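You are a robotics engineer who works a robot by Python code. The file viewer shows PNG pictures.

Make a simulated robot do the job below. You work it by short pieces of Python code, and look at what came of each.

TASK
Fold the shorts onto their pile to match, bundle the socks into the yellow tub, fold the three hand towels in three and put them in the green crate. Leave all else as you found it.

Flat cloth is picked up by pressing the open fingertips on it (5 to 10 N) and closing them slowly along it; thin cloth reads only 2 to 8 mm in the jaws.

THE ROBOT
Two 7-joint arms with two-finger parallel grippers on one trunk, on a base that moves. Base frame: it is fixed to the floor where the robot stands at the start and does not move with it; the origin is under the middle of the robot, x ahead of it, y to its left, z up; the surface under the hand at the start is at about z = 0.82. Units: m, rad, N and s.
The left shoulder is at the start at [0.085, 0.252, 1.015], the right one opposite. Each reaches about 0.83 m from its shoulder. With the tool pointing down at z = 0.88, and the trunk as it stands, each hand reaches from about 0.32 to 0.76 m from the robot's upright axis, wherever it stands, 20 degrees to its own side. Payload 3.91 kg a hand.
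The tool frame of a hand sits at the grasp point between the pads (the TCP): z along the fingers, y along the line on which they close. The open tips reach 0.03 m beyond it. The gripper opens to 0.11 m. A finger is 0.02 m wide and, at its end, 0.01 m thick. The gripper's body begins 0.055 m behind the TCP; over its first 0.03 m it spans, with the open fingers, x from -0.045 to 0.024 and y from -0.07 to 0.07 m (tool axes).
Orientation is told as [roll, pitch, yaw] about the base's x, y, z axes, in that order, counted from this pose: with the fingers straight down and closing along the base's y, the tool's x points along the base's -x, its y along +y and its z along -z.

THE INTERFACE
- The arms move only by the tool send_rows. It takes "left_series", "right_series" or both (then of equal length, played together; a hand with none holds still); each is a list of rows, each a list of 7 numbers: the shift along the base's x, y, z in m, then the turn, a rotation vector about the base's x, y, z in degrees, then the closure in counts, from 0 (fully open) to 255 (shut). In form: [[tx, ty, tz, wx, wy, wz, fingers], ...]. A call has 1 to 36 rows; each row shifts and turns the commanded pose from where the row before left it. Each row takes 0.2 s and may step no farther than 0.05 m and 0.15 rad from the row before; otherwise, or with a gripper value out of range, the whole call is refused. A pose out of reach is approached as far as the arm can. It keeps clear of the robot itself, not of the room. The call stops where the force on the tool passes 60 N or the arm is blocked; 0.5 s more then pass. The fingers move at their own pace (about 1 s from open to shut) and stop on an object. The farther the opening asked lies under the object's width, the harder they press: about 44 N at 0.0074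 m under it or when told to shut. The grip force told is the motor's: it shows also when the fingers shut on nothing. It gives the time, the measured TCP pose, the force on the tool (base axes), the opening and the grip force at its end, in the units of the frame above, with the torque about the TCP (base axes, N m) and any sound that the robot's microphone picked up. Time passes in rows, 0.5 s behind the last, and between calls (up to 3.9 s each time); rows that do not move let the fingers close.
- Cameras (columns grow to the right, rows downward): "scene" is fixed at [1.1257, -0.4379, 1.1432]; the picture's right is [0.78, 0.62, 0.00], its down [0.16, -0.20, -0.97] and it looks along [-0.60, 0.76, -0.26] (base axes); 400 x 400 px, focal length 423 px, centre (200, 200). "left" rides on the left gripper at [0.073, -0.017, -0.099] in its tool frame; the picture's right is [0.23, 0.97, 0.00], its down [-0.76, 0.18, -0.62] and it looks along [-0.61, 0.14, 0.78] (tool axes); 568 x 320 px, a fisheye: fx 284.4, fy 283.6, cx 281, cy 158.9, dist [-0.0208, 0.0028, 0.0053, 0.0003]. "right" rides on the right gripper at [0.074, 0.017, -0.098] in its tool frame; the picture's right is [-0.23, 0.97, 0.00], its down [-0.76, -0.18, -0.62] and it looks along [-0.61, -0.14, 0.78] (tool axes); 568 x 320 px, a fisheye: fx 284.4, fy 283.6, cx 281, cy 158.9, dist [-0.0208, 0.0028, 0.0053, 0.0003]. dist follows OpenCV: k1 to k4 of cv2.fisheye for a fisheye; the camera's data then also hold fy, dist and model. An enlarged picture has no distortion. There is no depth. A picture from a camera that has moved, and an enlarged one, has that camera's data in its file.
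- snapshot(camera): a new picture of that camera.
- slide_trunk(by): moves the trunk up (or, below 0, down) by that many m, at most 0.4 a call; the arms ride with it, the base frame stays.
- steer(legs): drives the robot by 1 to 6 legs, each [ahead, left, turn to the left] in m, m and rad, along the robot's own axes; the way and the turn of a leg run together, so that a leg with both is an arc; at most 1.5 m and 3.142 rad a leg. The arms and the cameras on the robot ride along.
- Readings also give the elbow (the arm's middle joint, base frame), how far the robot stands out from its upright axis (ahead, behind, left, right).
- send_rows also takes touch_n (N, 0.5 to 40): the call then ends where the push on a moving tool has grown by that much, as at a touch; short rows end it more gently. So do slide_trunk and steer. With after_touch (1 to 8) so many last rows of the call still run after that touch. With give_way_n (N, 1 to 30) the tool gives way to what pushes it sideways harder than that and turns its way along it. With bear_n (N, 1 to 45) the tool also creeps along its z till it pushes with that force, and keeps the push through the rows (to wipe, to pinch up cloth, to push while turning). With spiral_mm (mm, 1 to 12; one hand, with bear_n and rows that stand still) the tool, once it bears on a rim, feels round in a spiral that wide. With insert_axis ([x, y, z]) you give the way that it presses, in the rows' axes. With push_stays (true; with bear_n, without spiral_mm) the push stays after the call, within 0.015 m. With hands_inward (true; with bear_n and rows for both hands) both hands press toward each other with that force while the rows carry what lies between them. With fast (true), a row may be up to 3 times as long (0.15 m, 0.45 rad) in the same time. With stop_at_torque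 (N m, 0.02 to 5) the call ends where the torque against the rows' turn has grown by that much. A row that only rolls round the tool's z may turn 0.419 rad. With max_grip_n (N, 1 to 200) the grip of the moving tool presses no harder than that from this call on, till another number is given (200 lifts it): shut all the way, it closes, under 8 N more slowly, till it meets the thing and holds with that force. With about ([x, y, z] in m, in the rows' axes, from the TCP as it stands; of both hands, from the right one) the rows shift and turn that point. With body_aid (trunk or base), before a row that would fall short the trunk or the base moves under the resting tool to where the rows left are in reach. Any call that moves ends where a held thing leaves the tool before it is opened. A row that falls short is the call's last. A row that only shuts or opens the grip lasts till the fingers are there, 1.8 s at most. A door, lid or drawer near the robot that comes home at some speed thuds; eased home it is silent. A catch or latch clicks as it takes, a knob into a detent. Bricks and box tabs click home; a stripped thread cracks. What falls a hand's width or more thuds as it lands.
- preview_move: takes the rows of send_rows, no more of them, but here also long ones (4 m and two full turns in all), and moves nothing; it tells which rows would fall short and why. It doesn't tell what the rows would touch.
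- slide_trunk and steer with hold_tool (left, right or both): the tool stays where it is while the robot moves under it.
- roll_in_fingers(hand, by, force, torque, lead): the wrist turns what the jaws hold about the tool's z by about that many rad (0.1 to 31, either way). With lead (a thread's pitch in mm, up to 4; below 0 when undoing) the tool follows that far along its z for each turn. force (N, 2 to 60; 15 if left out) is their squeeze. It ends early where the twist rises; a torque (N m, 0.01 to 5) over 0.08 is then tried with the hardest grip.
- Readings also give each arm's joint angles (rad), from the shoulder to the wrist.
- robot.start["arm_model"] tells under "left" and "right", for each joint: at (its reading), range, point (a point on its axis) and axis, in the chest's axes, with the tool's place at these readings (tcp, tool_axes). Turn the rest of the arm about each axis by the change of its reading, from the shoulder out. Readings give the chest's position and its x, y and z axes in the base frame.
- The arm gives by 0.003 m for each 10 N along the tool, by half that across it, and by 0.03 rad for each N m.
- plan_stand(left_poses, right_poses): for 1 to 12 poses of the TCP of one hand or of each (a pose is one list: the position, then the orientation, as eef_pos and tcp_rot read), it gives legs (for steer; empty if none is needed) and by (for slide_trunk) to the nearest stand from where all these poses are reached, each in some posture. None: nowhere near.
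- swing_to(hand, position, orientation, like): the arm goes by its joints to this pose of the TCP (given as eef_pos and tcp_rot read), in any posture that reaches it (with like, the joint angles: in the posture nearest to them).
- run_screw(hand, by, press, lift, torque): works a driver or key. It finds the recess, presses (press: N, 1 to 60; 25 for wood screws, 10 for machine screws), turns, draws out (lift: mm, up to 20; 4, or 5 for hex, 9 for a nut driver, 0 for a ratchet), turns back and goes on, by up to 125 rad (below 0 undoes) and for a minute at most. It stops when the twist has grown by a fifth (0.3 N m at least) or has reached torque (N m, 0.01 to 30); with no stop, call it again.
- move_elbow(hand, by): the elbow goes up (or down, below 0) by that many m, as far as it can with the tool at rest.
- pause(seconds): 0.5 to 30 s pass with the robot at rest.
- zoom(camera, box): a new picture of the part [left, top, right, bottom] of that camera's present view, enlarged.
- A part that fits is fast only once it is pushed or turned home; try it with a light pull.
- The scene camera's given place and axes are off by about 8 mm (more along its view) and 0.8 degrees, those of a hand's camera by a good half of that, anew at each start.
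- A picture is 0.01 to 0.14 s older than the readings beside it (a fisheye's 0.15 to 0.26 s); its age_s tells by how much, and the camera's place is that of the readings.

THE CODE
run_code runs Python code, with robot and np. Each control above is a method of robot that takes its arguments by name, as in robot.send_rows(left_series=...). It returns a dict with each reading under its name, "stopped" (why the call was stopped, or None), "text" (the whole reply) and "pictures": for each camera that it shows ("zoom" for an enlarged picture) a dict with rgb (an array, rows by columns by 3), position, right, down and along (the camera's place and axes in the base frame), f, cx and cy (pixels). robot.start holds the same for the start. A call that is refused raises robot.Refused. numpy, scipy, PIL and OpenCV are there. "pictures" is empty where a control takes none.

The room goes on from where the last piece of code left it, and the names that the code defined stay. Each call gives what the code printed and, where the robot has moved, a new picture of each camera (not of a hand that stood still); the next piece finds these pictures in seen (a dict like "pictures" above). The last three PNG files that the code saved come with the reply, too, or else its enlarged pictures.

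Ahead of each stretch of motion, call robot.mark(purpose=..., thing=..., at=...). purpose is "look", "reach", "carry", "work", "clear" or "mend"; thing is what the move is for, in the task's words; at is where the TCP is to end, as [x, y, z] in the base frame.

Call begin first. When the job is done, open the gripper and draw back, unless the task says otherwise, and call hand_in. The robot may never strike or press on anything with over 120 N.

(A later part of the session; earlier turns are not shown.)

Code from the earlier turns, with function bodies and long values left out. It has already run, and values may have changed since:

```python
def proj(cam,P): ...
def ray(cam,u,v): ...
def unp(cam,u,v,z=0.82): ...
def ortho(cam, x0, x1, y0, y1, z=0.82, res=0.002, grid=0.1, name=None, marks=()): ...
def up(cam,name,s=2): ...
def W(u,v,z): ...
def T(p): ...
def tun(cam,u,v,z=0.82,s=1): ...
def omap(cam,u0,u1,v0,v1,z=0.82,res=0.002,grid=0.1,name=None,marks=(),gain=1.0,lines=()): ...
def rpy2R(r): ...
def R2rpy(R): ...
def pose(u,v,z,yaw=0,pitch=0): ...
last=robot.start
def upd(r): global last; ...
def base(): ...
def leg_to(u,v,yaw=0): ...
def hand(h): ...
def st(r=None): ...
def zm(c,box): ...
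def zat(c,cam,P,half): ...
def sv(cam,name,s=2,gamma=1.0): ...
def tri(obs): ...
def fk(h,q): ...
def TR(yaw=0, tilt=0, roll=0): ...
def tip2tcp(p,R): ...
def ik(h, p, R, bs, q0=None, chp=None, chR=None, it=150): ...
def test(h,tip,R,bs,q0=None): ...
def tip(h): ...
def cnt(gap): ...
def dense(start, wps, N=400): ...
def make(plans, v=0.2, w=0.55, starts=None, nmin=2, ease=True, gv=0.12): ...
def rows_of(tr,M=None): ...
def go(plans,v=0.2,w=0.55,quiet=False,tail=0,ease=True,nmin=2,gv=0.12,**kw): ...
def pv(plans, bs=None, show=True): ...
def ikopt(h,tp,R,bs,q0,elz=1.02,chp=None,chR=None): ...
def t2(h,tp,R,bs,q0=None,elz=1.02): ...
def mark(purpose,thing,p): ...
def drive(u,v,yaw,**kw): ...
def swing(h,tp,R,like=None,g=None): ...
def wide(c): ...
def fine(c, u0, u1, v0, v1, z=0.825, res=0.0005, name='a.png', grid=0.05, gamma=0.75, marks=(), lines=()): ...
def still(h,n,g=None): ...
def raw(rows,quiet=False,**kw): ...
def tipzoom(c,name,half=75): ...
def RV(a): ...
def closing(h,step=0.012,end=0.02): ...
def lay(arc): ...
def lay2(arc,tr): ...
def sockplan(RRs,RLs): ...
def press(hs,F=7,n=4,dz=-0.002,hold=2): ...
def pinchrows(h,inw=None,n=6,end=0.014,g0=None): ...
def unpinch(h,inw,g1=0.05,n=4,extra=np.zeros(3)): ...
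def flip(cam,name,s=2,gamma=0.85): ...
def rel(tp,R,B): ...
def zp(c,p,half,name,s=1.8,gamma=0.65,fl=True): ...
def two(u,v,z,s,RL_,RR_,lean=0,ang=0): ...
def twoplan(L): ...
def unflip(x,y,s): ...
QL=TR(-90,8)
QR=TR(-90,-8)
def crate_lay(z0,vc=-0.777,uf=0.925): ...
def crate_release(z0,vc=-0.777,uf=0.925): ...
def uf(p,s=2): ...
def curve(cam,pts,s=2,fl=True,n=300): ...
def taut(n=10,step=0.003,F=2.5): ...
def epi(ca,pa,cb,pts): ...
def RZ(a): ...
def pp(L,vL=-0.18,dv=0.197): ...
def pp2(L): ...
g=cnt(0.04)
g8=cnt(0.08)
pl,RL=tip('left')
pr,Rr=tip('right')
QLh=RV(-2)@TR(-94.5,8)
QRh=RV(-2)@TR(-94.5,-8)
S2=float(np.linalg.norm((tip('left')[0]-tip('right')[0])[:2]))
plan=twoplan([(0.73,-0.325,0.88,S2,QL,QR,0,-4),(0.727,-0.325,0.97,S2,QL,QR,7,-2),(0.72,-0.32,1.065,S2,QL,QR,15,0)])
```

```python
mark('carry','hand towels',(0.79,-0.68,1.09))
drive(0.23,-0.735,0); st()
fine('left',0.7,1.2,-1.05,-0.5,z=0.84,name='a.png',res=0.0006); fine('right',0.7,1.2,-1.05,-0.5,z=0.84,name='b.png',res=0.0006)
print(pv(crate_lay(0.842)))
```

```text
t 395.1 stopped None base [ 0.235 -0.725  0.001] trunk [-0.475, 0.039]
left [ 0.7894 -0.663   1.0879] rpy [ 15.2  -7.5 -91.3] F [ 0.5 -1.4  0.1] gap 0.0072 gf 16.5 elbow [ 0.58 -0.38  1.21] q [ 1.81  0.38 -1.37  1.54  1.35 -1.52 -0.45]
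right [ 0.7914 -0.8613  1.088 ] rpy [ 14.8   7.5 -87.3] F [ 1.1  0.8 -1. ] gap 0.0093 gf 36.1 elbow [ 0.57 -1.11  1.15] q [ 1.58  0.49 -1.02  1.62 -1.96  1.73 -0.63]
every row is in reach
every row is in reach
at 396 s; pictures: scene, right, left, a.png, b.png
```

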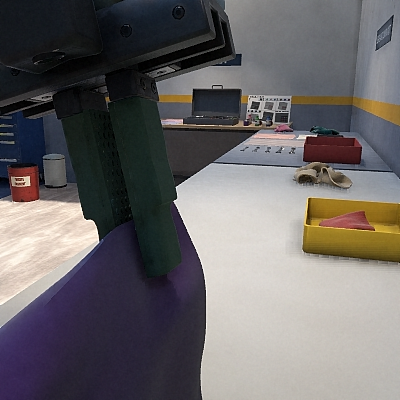

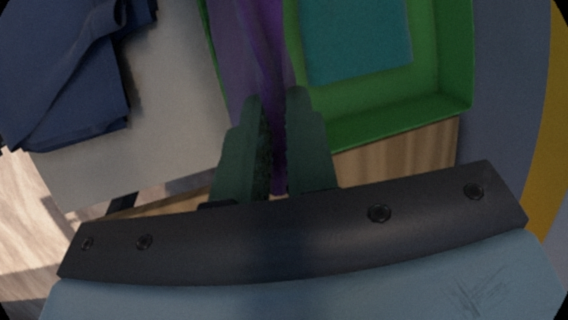

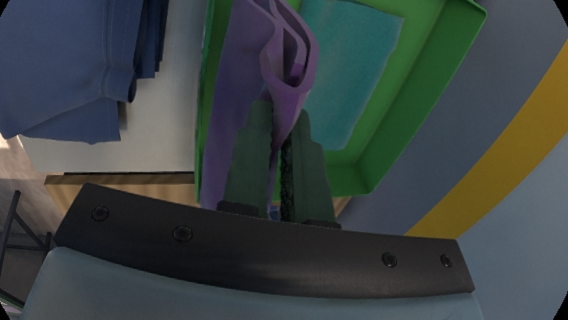

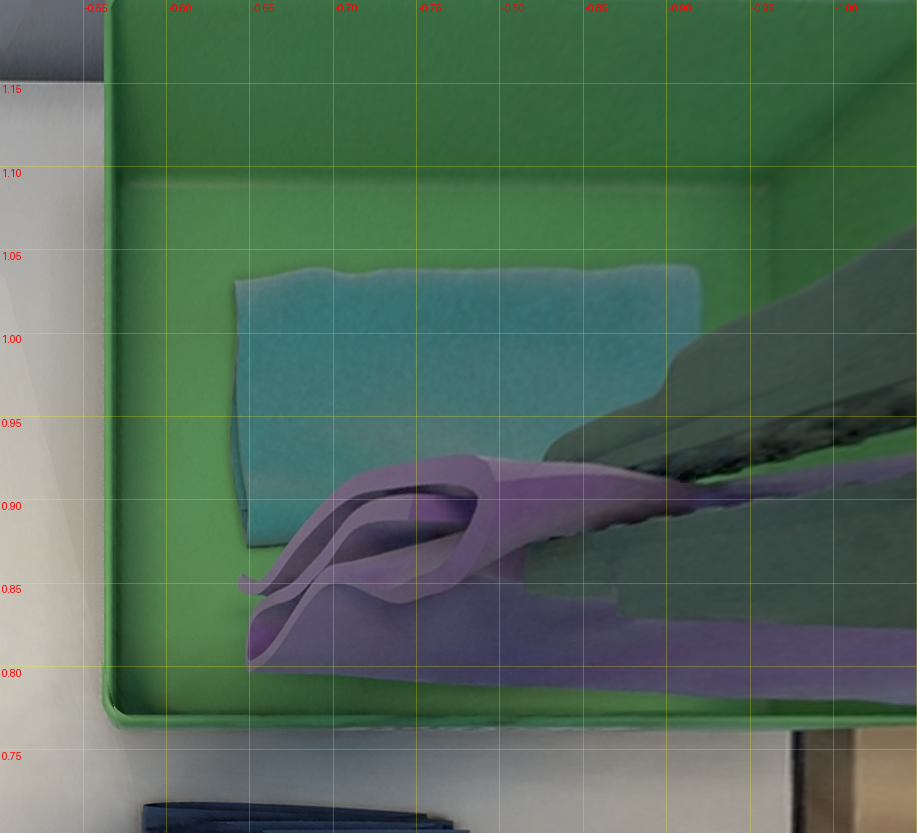

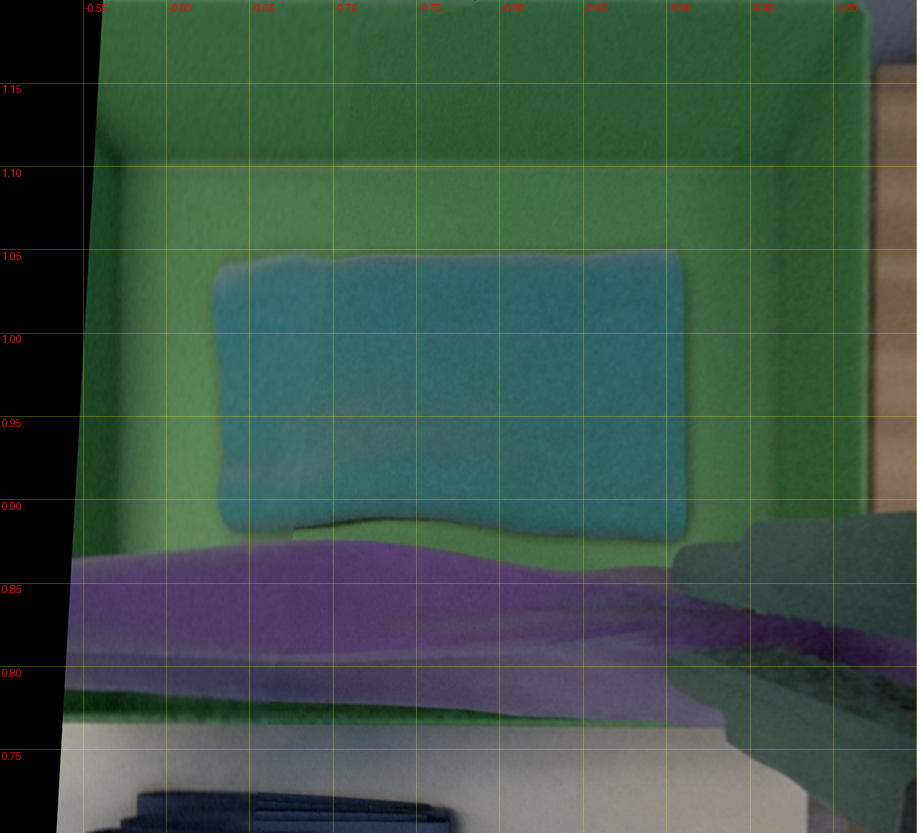

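```python
mark('carry','hand towels',(0.907,-0.68,0.894))
go(crate_lay(0.842),v=0.11,w=0.45,tail=1)
flip(wide('left'),'a.png',1.6,0.7); flip(wide('right'),'b.png',1.6,0.7)
```

```text
NOTE ["left joints allow a turn about the tool's z of: [2.793, -4.363]", "right joints allow a turn about the tool's z of: [4.189, -2.967]"]
rows 21
t 400.7 stopped None base [ 0.235 -0.725  0.001] trunk [-0.475, 0.039]
left [ 0.9065 -0.6775  0.8942] rpy [ 37.4  -6.4 -94.9] F [ 1.6 -1.1  0.9] gap 0.0072 gf 15.5 elbow [ 0.58 -0.44  1.11] q [ 1.52  0.19 -1.56  1.06  0.8  -0.88 -0.51]
right [ 0.9064 -0.875   0.8941] rpy [ 37.3   6.3 -85.4] F [ 0.6  0.4 -0.4] gap 0.009 gf 34.6 elbow [ 0.55 -1.08  1.07] q [ 1.3   0.41 -1.15  1.23 -2.46  0.99 -0.78]
at 401 s; pictures: scene, right, left, a.png, b.png
```

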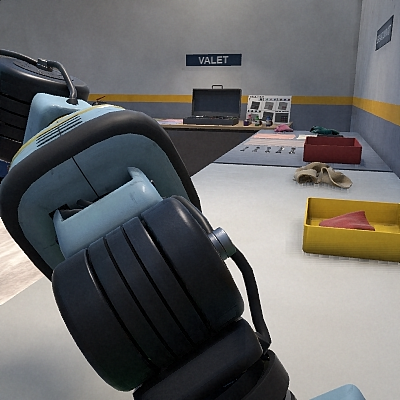

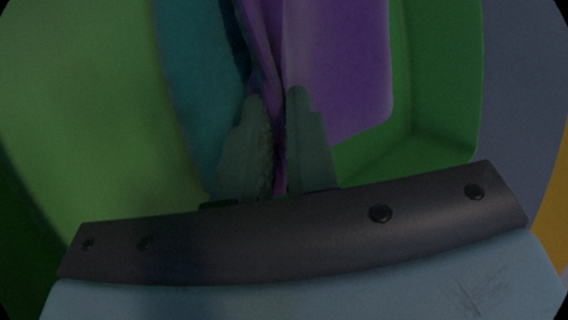

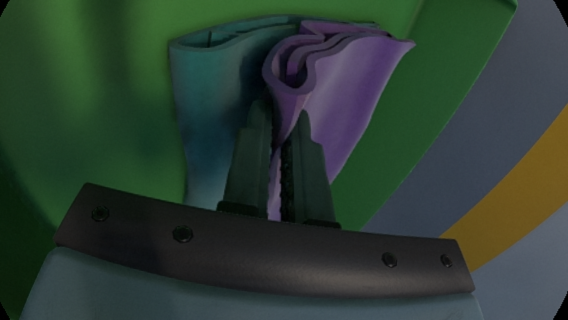

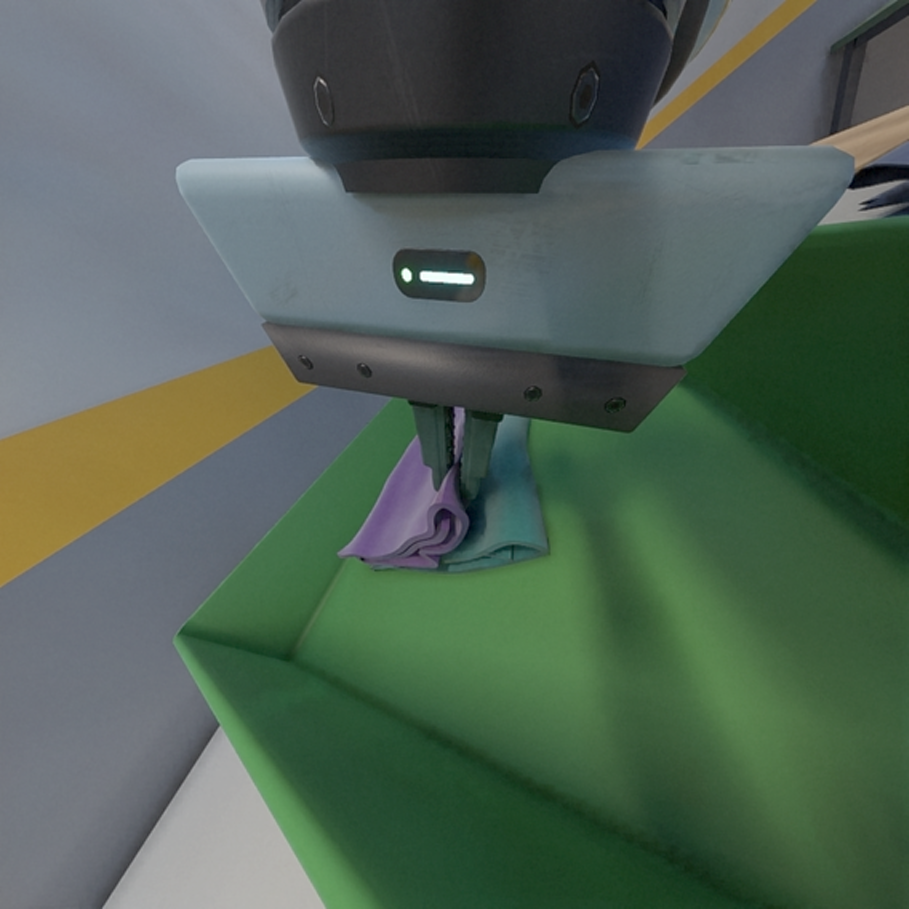

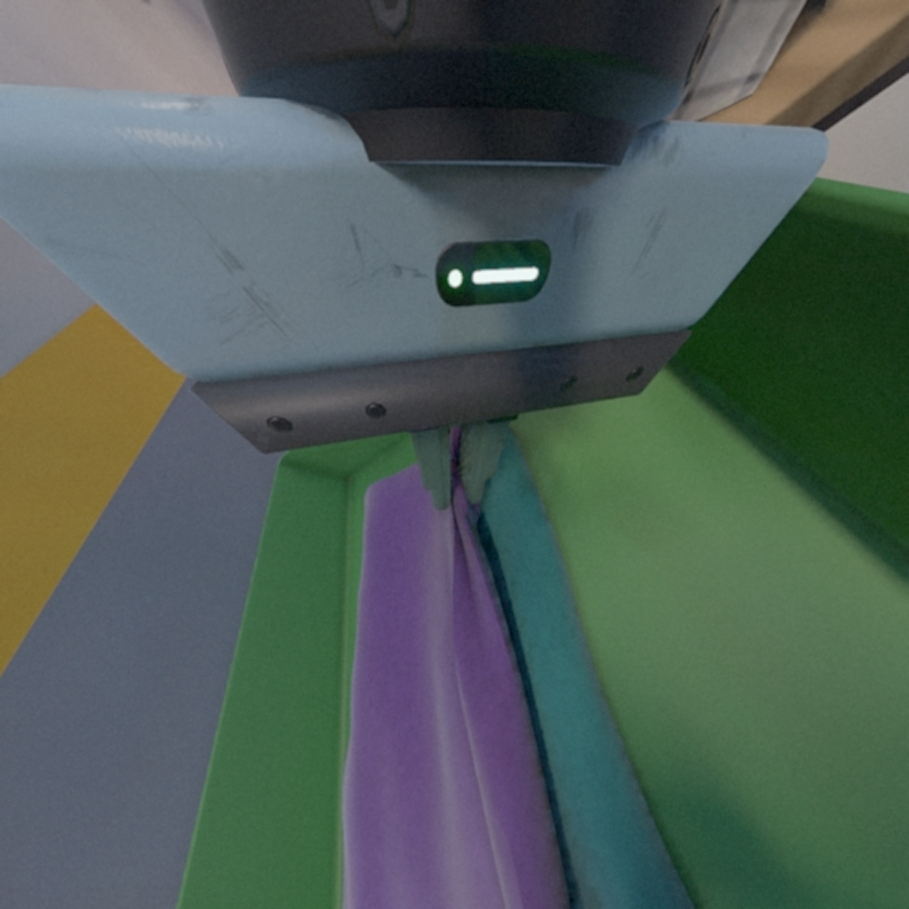

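```python
lz=zp('left',(0.97,-0.645,0.85),85,'a.png',s=1.9,gamma=0.6)
fine('right',0.8,1.15,-1.0,-0.55,z=0.853,name='b.png',res=0.0005)
```

```text
at 401 s; pictures: a.png, b.png
```

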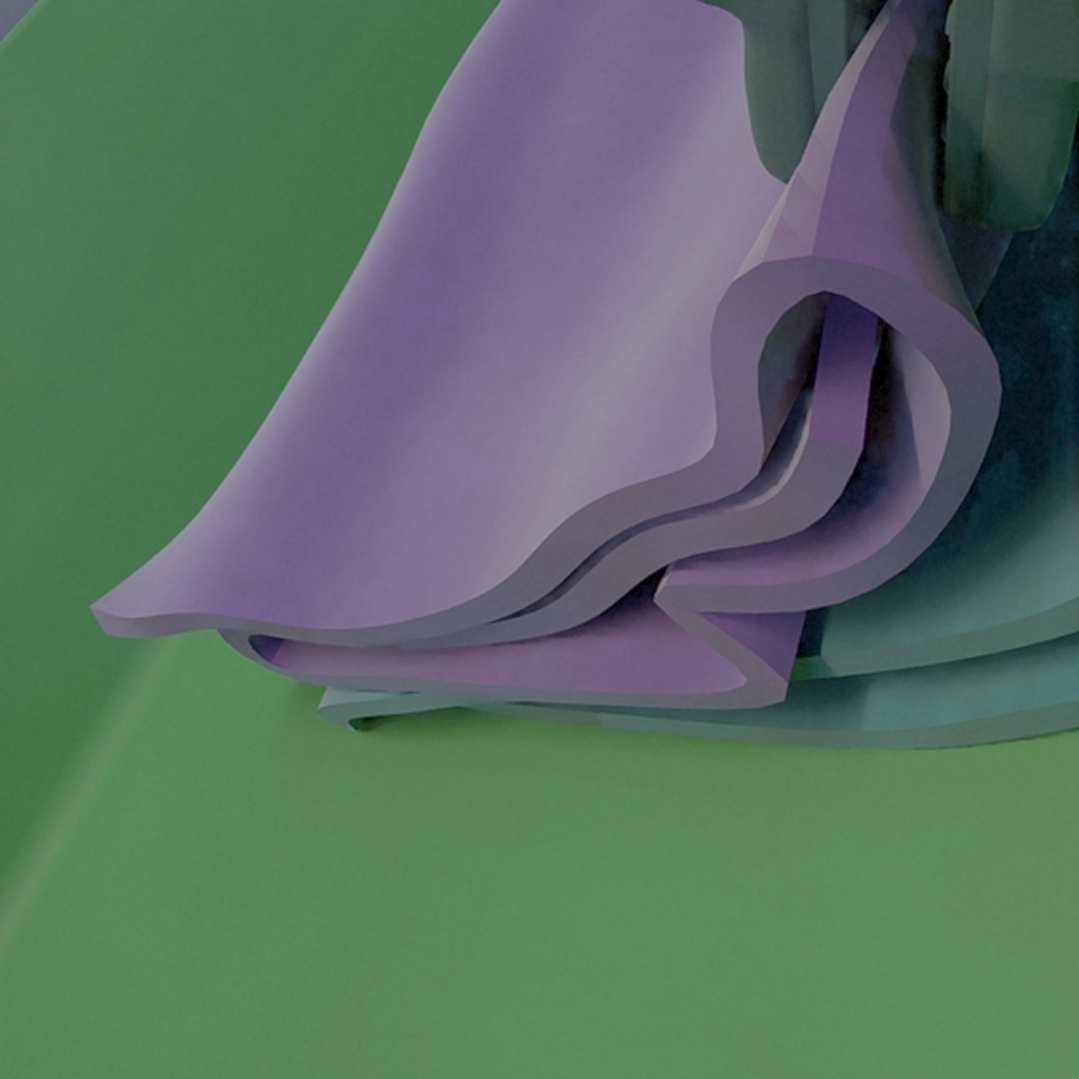

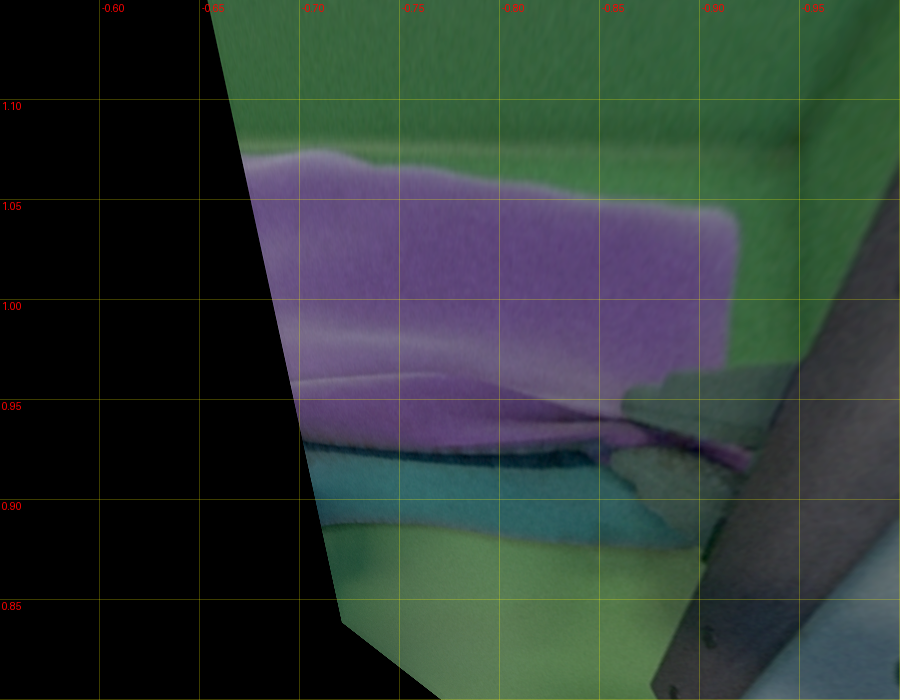

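```python
plan=twoplan([(0.91,-0.777,0.878,S2,QL,QR,33,0),(0.893,-0.777,0.874,S2,QL,QR,29,0)])
if 'every row' in pv(plan):
    mark('work','hand towels',(0.878,-0.678,0.9))
    go(plan,v=0.05,w=0.3,tail=1)
    lz=zp('left',(0.96,-0.645,0.85),100,'a.png',s=1.9,gamma=0.6)
    fine('right',0.8,1.15,-1.0,-0.55,z=0.853,name='b.png',res=0.0005)
```

```text
every row is in reach
NOTE ["left joints allow a turn about the tool's z of: [2.618, -4.189]", "right joints allow a turn about the tool's z of: [4.189, -2.443]"]
rows 6
t 402.4 stopped None base [ 0.235 -0.725  0.001] trunk [-0.475, 0.039]
left [ 0.8794 -0.678   0.9002] rpy [ 29.1  -7.  -94. ] F [ 1.4 -1.1  0.6] gap 0.0072 gf 15.5 elbow [ 0.58 -0.43  1.12] q [ 1.54  0.22 -1.52  1.13  0.95 -1.01 -0.57]
right [ 0.8791 -0.8751  0.9001] rpy [ 29.3   7.1 -85.8] F [ 1.1  0.2 -0.8] gap 0.0087 gf 34.1 elbow [ 0.55 -1.09  1.07] q [ 1.31  0.44 -1.15  1.3  -2.33  1.13 -0.8 ]
at 402 s; pictures: scene, right, left, a.png, b.png
```

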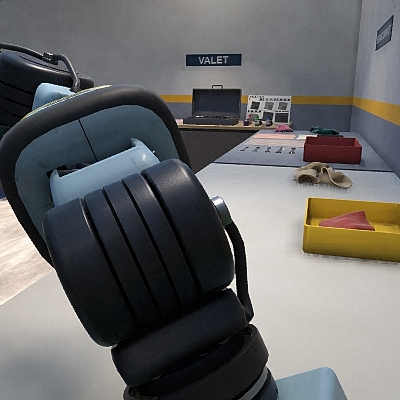

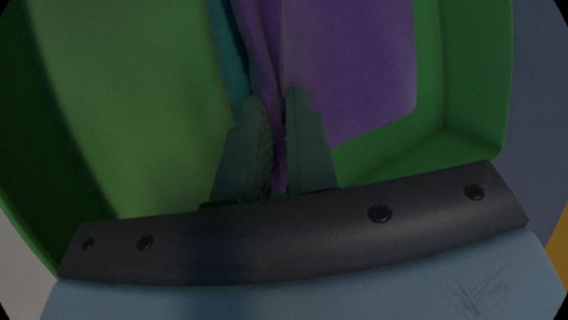

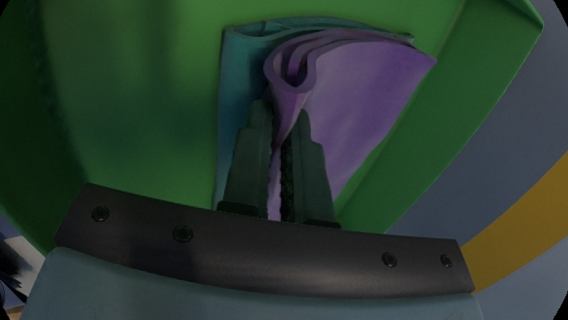

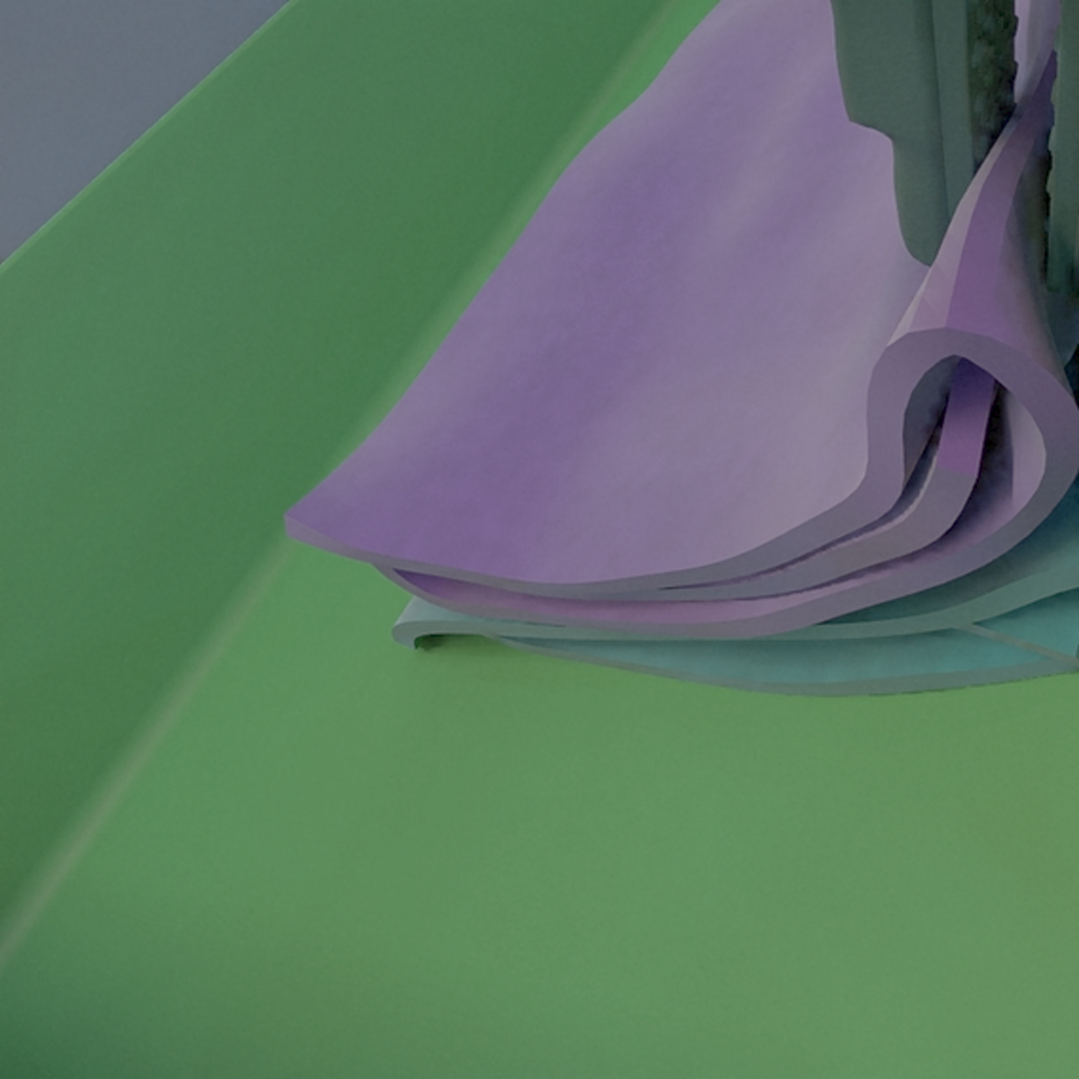

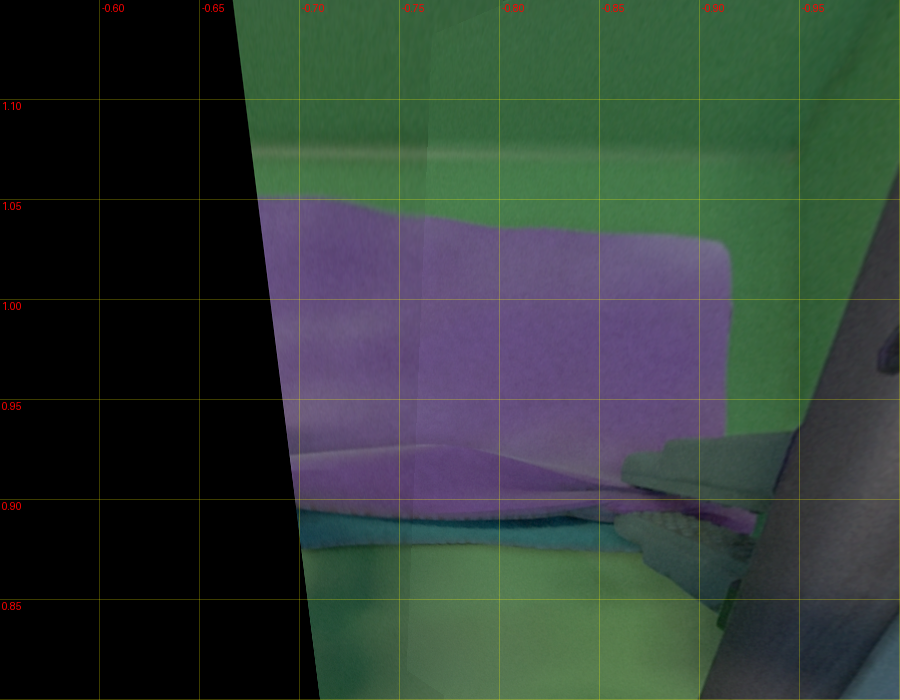

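```python
g=cnt(0.034)
plan=twoplan([(0.868,-0.777,0.92,S2,QL,QR,29,0),(0.85,-0.777,0.99,S2+0.03,QL,QR,24,0)])
plan['left'].append(((0.78,-0.62,1.07),TR(-45,12))); plan['right'].append(((0.78,-0.88,1.07),TR(-15,12)))
if 'every row' in pv(plan):
    mark('clear','hand towels',(0.775,-0.62,1.1))
    raw({h:[[0,0,0,0,0,0,g]] for h in ('left','right')},quiet=True); go(plan,v=0.15,w=0.65)
    fine('left',0.7,1.2,-1.05,-0.5,z=0.855,name='a.png',res=0.0006); fine('right',0.7,1.2,-1.05,-0.5,z=0.855,name='b.png',res=0.0006)
    lz=zp('left',(0.96,-0.7,0.85),70,'c.png',s=1.9,gamma=0.6)
```

```text
every row is in reach
NOTE ['left_mean force: [1.31, -0.14, 0.73]', 'right_mean force: [0.94, 0.01, -0.55]', "left joints allow a turn about the tool's z of: [2.618, -4.189]", "right joints allow a turn about the tool's z of: [4.189, -2.443]"]
NOTE ["left joints allow a turn about the tool's z of: [3.142, -2.793]", "right joints allow a turn about the tool's z of: [4.887, -1.222]"]
rows 16
t 406.9 stopped None base [ 0.235 -0.725  0.001] trunk [-0.475, 0.039]
left [ 0.776  -0.6158  1.0998] rpy [  0.  -11.8 -44.9] F [ 0.3 -0.2  0.5] gap 0.0342 gf 0.1 elbow [ 0.57 -0.35  1.2 ] q [ 1.77  0.47 -1.25  1.55  1.43 -1.65  0.25]
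right [ 0.7743 -0.8789  1.0994] rpy [  0.1 -11.9 -15. ] F [ 1.4 -0.5 -0.3] gap 0.0339 gf 0.0 elbow [ 0.57 -1.12  1.21] q [ 1.78  0.52 -1.28  1.63 -1.82  1.78 -1.83]
at 407 s; pictures: scene, right, left, a.png, b.png, c.png
```

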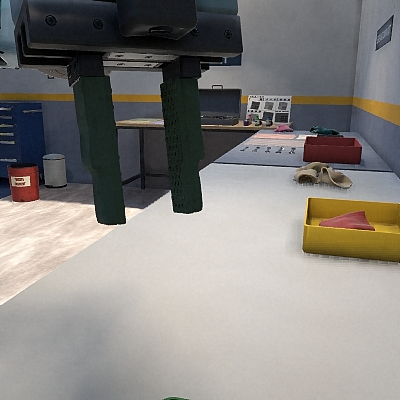

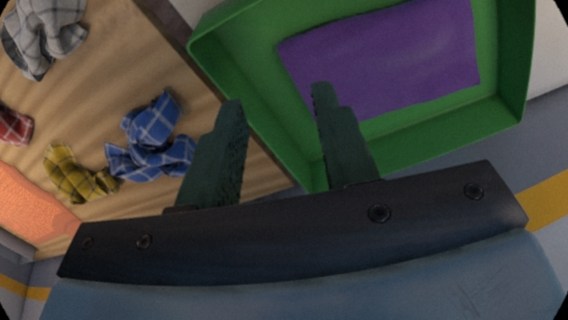

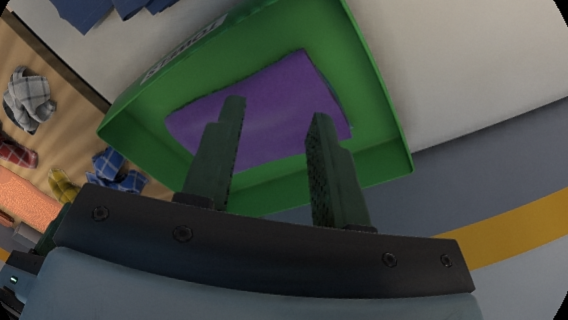

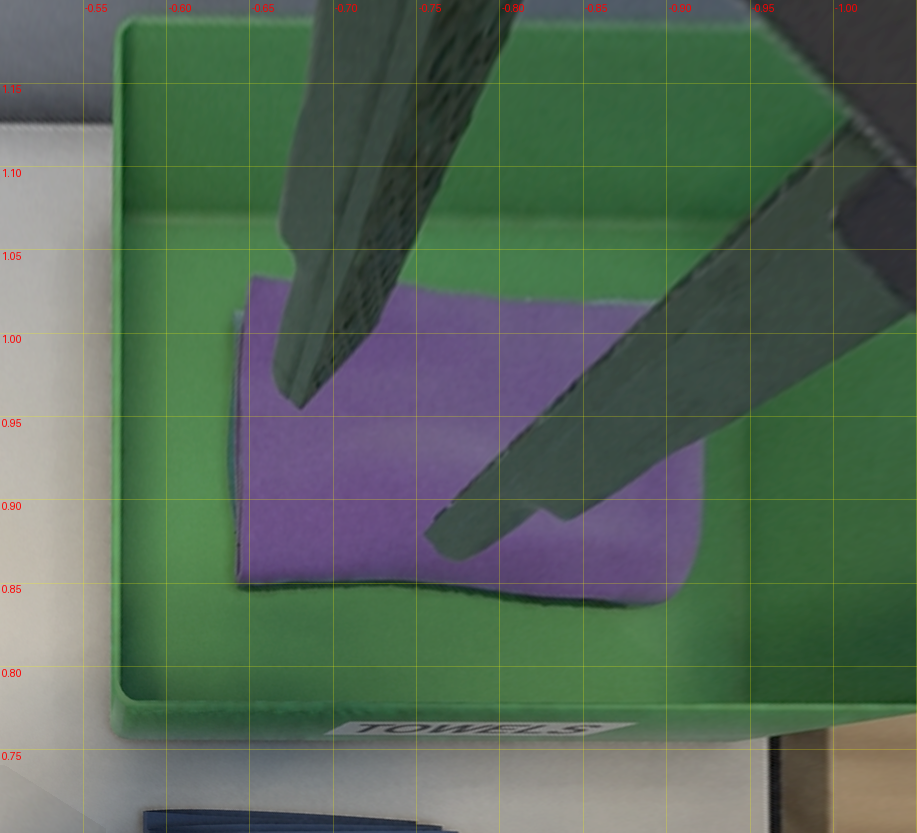

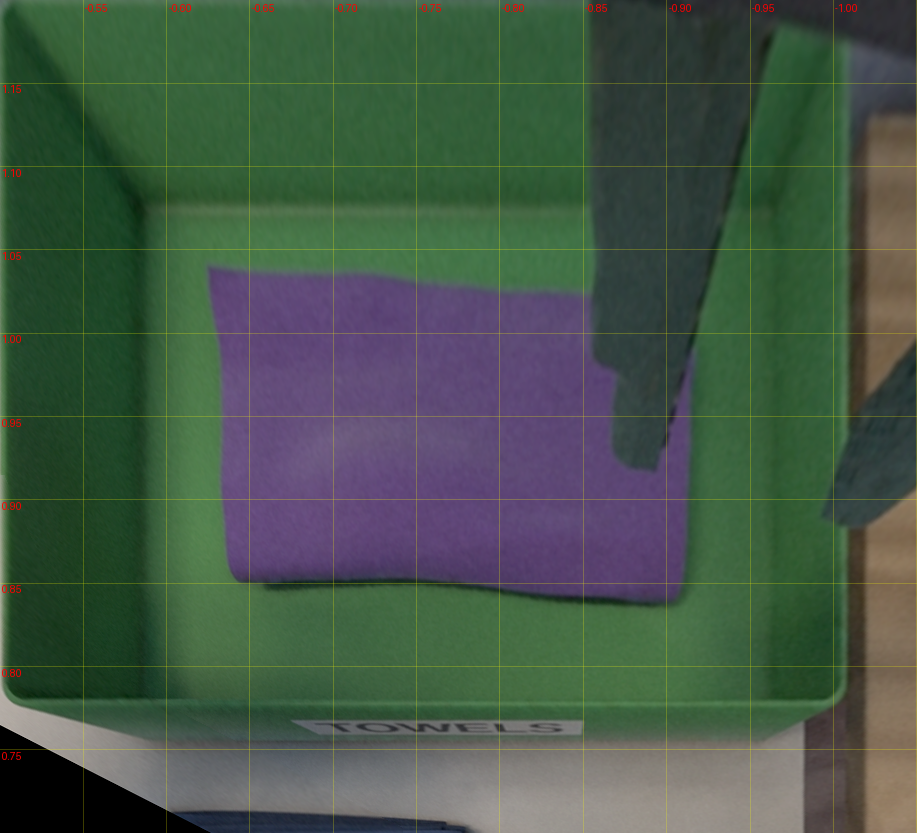

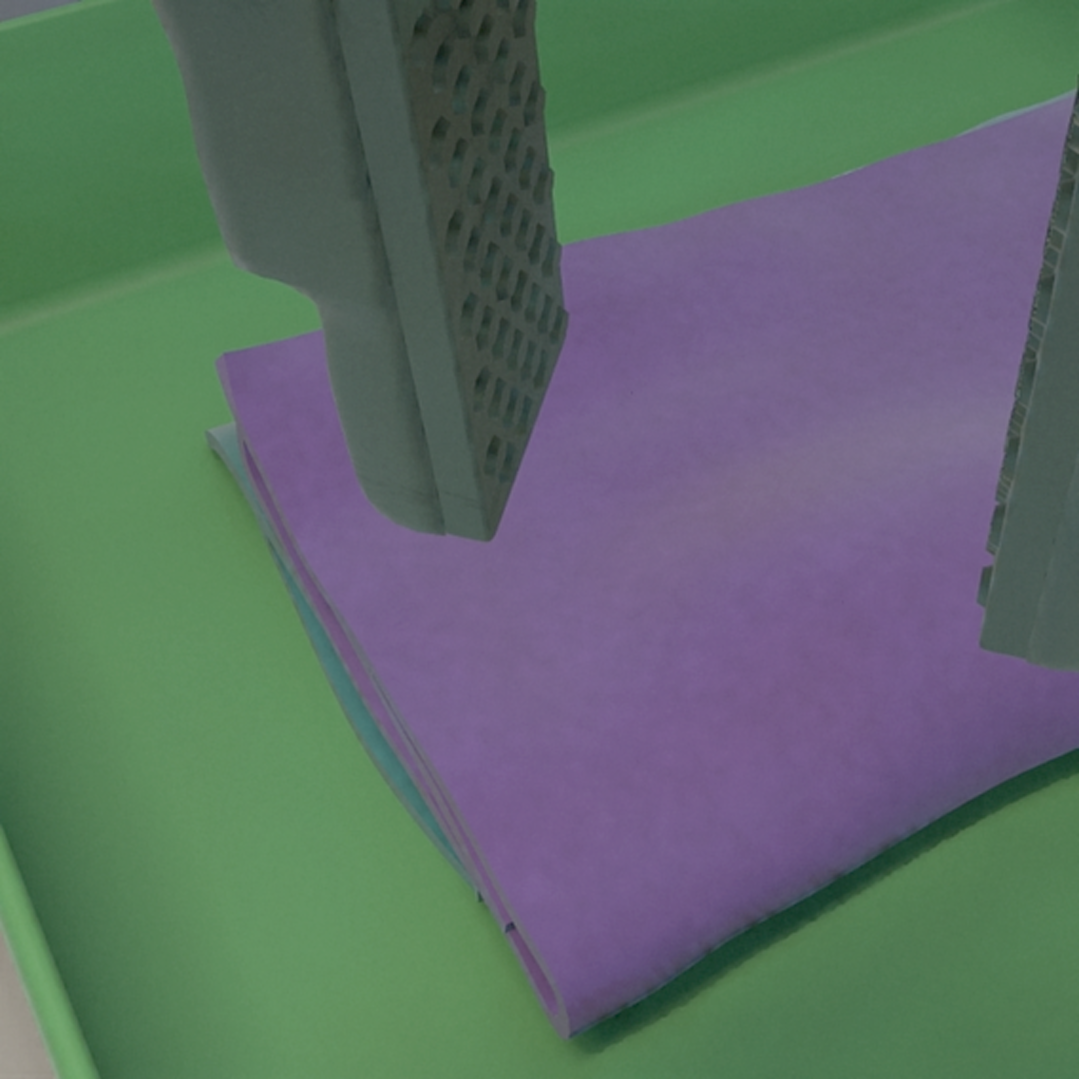

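```python
print(last['text'])
sS=zm('scene',[285,145,365,205]); sv(sS,'a.png',2.5,0.8)
```

```text
t: 406.9
left_eef_pos: [0.9526, -0.272, 1.0998]
left_tcp_rot: [0.0, -0.206, -0.391]
left_ft_force: [0.4, -0.1, 0.5]
left_ft_torque: [0.02, 0.05, 0.0]
left_finger_gap: 0.0342
left_finger_force: 0.1
left_joint angles: [1.77, 0.473, -1.251, 1.552, 1.433, -1.649, 0.253]
left_elbow: [0.6629, -0.1009, 1.2041]
right_eef_pos: [1.0517, -0.5157, 1.0994]
right_tcp_rot: [0.002, -0.208, 0.131]
right_ft_force: [1.5, 0.1, -0.3]
right_ft_torque: [-0.01, 0.18, 0.02]
right_finger_gap: 0.0339
right_finger_force: 0.0
right_joint angles: [1.785, 0.525, -1.283, 1.627, -1.824, 1.777, -1.834]
right_elbow: [0.9582, -0.815, 1.209]
left joints allow a turn about the tool's z of: [3.142, -2.793]
right joints allow a turn about the tool's z of: [4.887, -1.222]
trunk travel left (down, up): [-0.475, 0.039]
robot x, y, heading: [0.4944, -0.5803, 0.394]
stands out: [0.59, 0.28, 0.45, 0.47]
chest position: [0.5085, -0.5769, 1.2262]
chest axes: [[0.8845, 0.3736, -0.2794], [-0.3891, 0.9212, 0.0001], [0.2574, 0.1086, 0.9602]]
at 407 s; pictures: a.png
```

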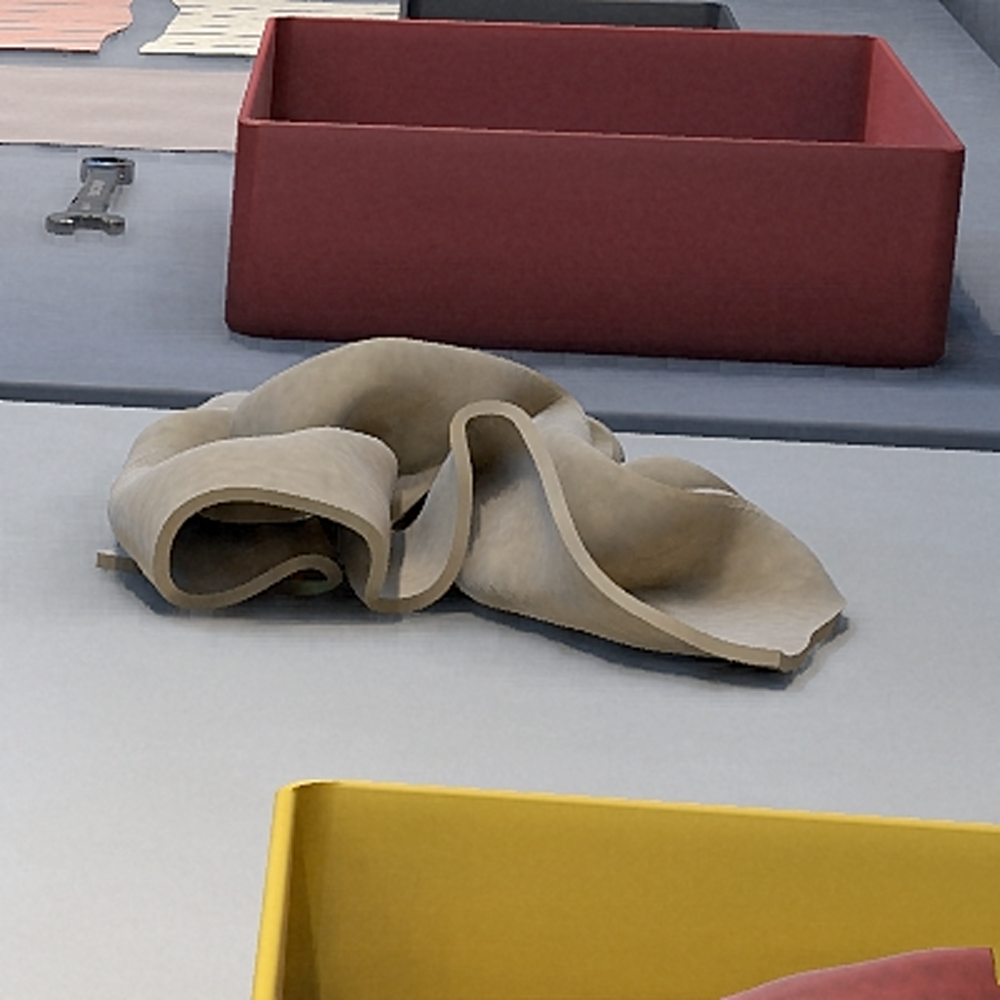

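```python
mark('reach','hand towels',(0.775,0.52,1.1))
drive(0.23,0.66,0); st()
fine('left',0.7,1.15,0.5,1.05,z=0.835,name='a.png',res=0.0006); fine('right',0.7,1.15,0.5,1.05,z=0.835,name='b.png',res=0.0006)
```

```text
t 419.1 stopped None base [ 0.234  0.671 -0.01 ] trunk [-0.475, 0.039]
left [0.7794 0.7728 1.0995] rpy [  0.1 -11.8 -46.2] F [0.3 0.1 0.5] gap 0.0342 gf 0.0 elbow [0.58 1.05 1.2 ] q [ 1.77  0.47 -1.25  1.55  1.43 -1.65  0.25]
right [0.7718 0.5099 1.0993] rpy [  0.2 -11.9 -16.3] F [ 1.  -0.4 -0.5] gap 0.0339 gf 0.1 elbow [0.57 0.27 1.21] q [ 1.78  0.53 -1.28  1.63 -1.82  1.78 -1.83]
at 419 s; pictures: scene, right, left, a.png, b.png
```

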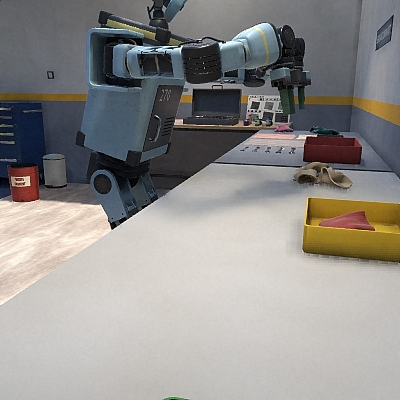

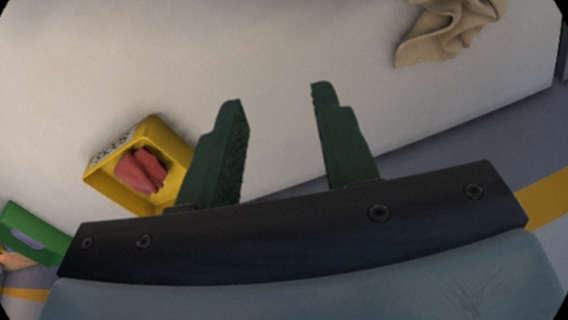

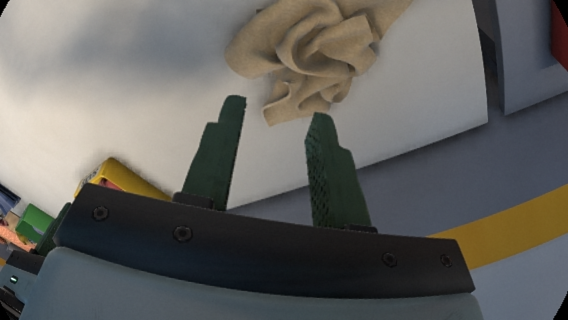

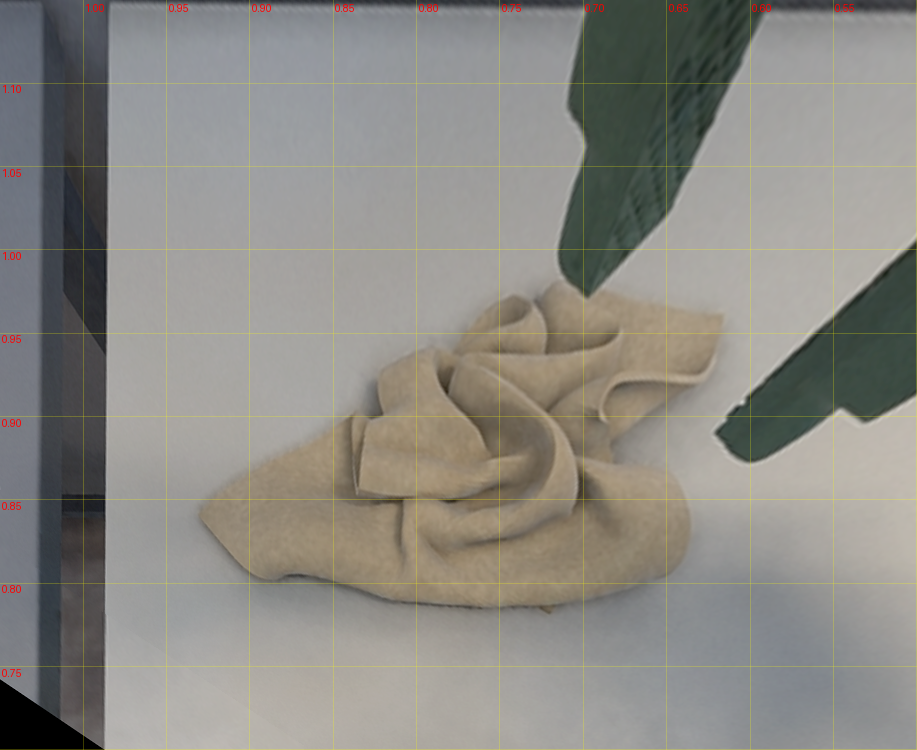

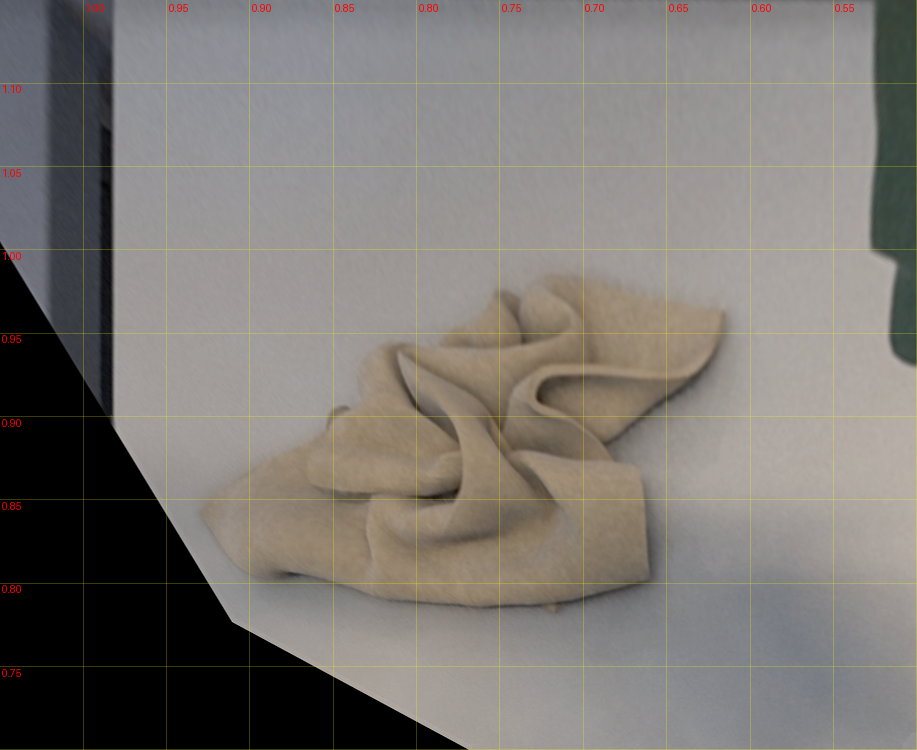

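```python
lT=zp('left',(0.87,0.79,0.84),105,'a.png',s=1.9,gamma=0.8)
rT=zp('right',(0.89,0.74,0.84),75,'b.png',s=1.9,gamma=0.8)
lT2=zp('left',(0.94,0.70,0.84),55,'c.png',s=1.9,gamma=0.8)
```

```text
at 419 s; pictures: a.png, b.png, c.png
```

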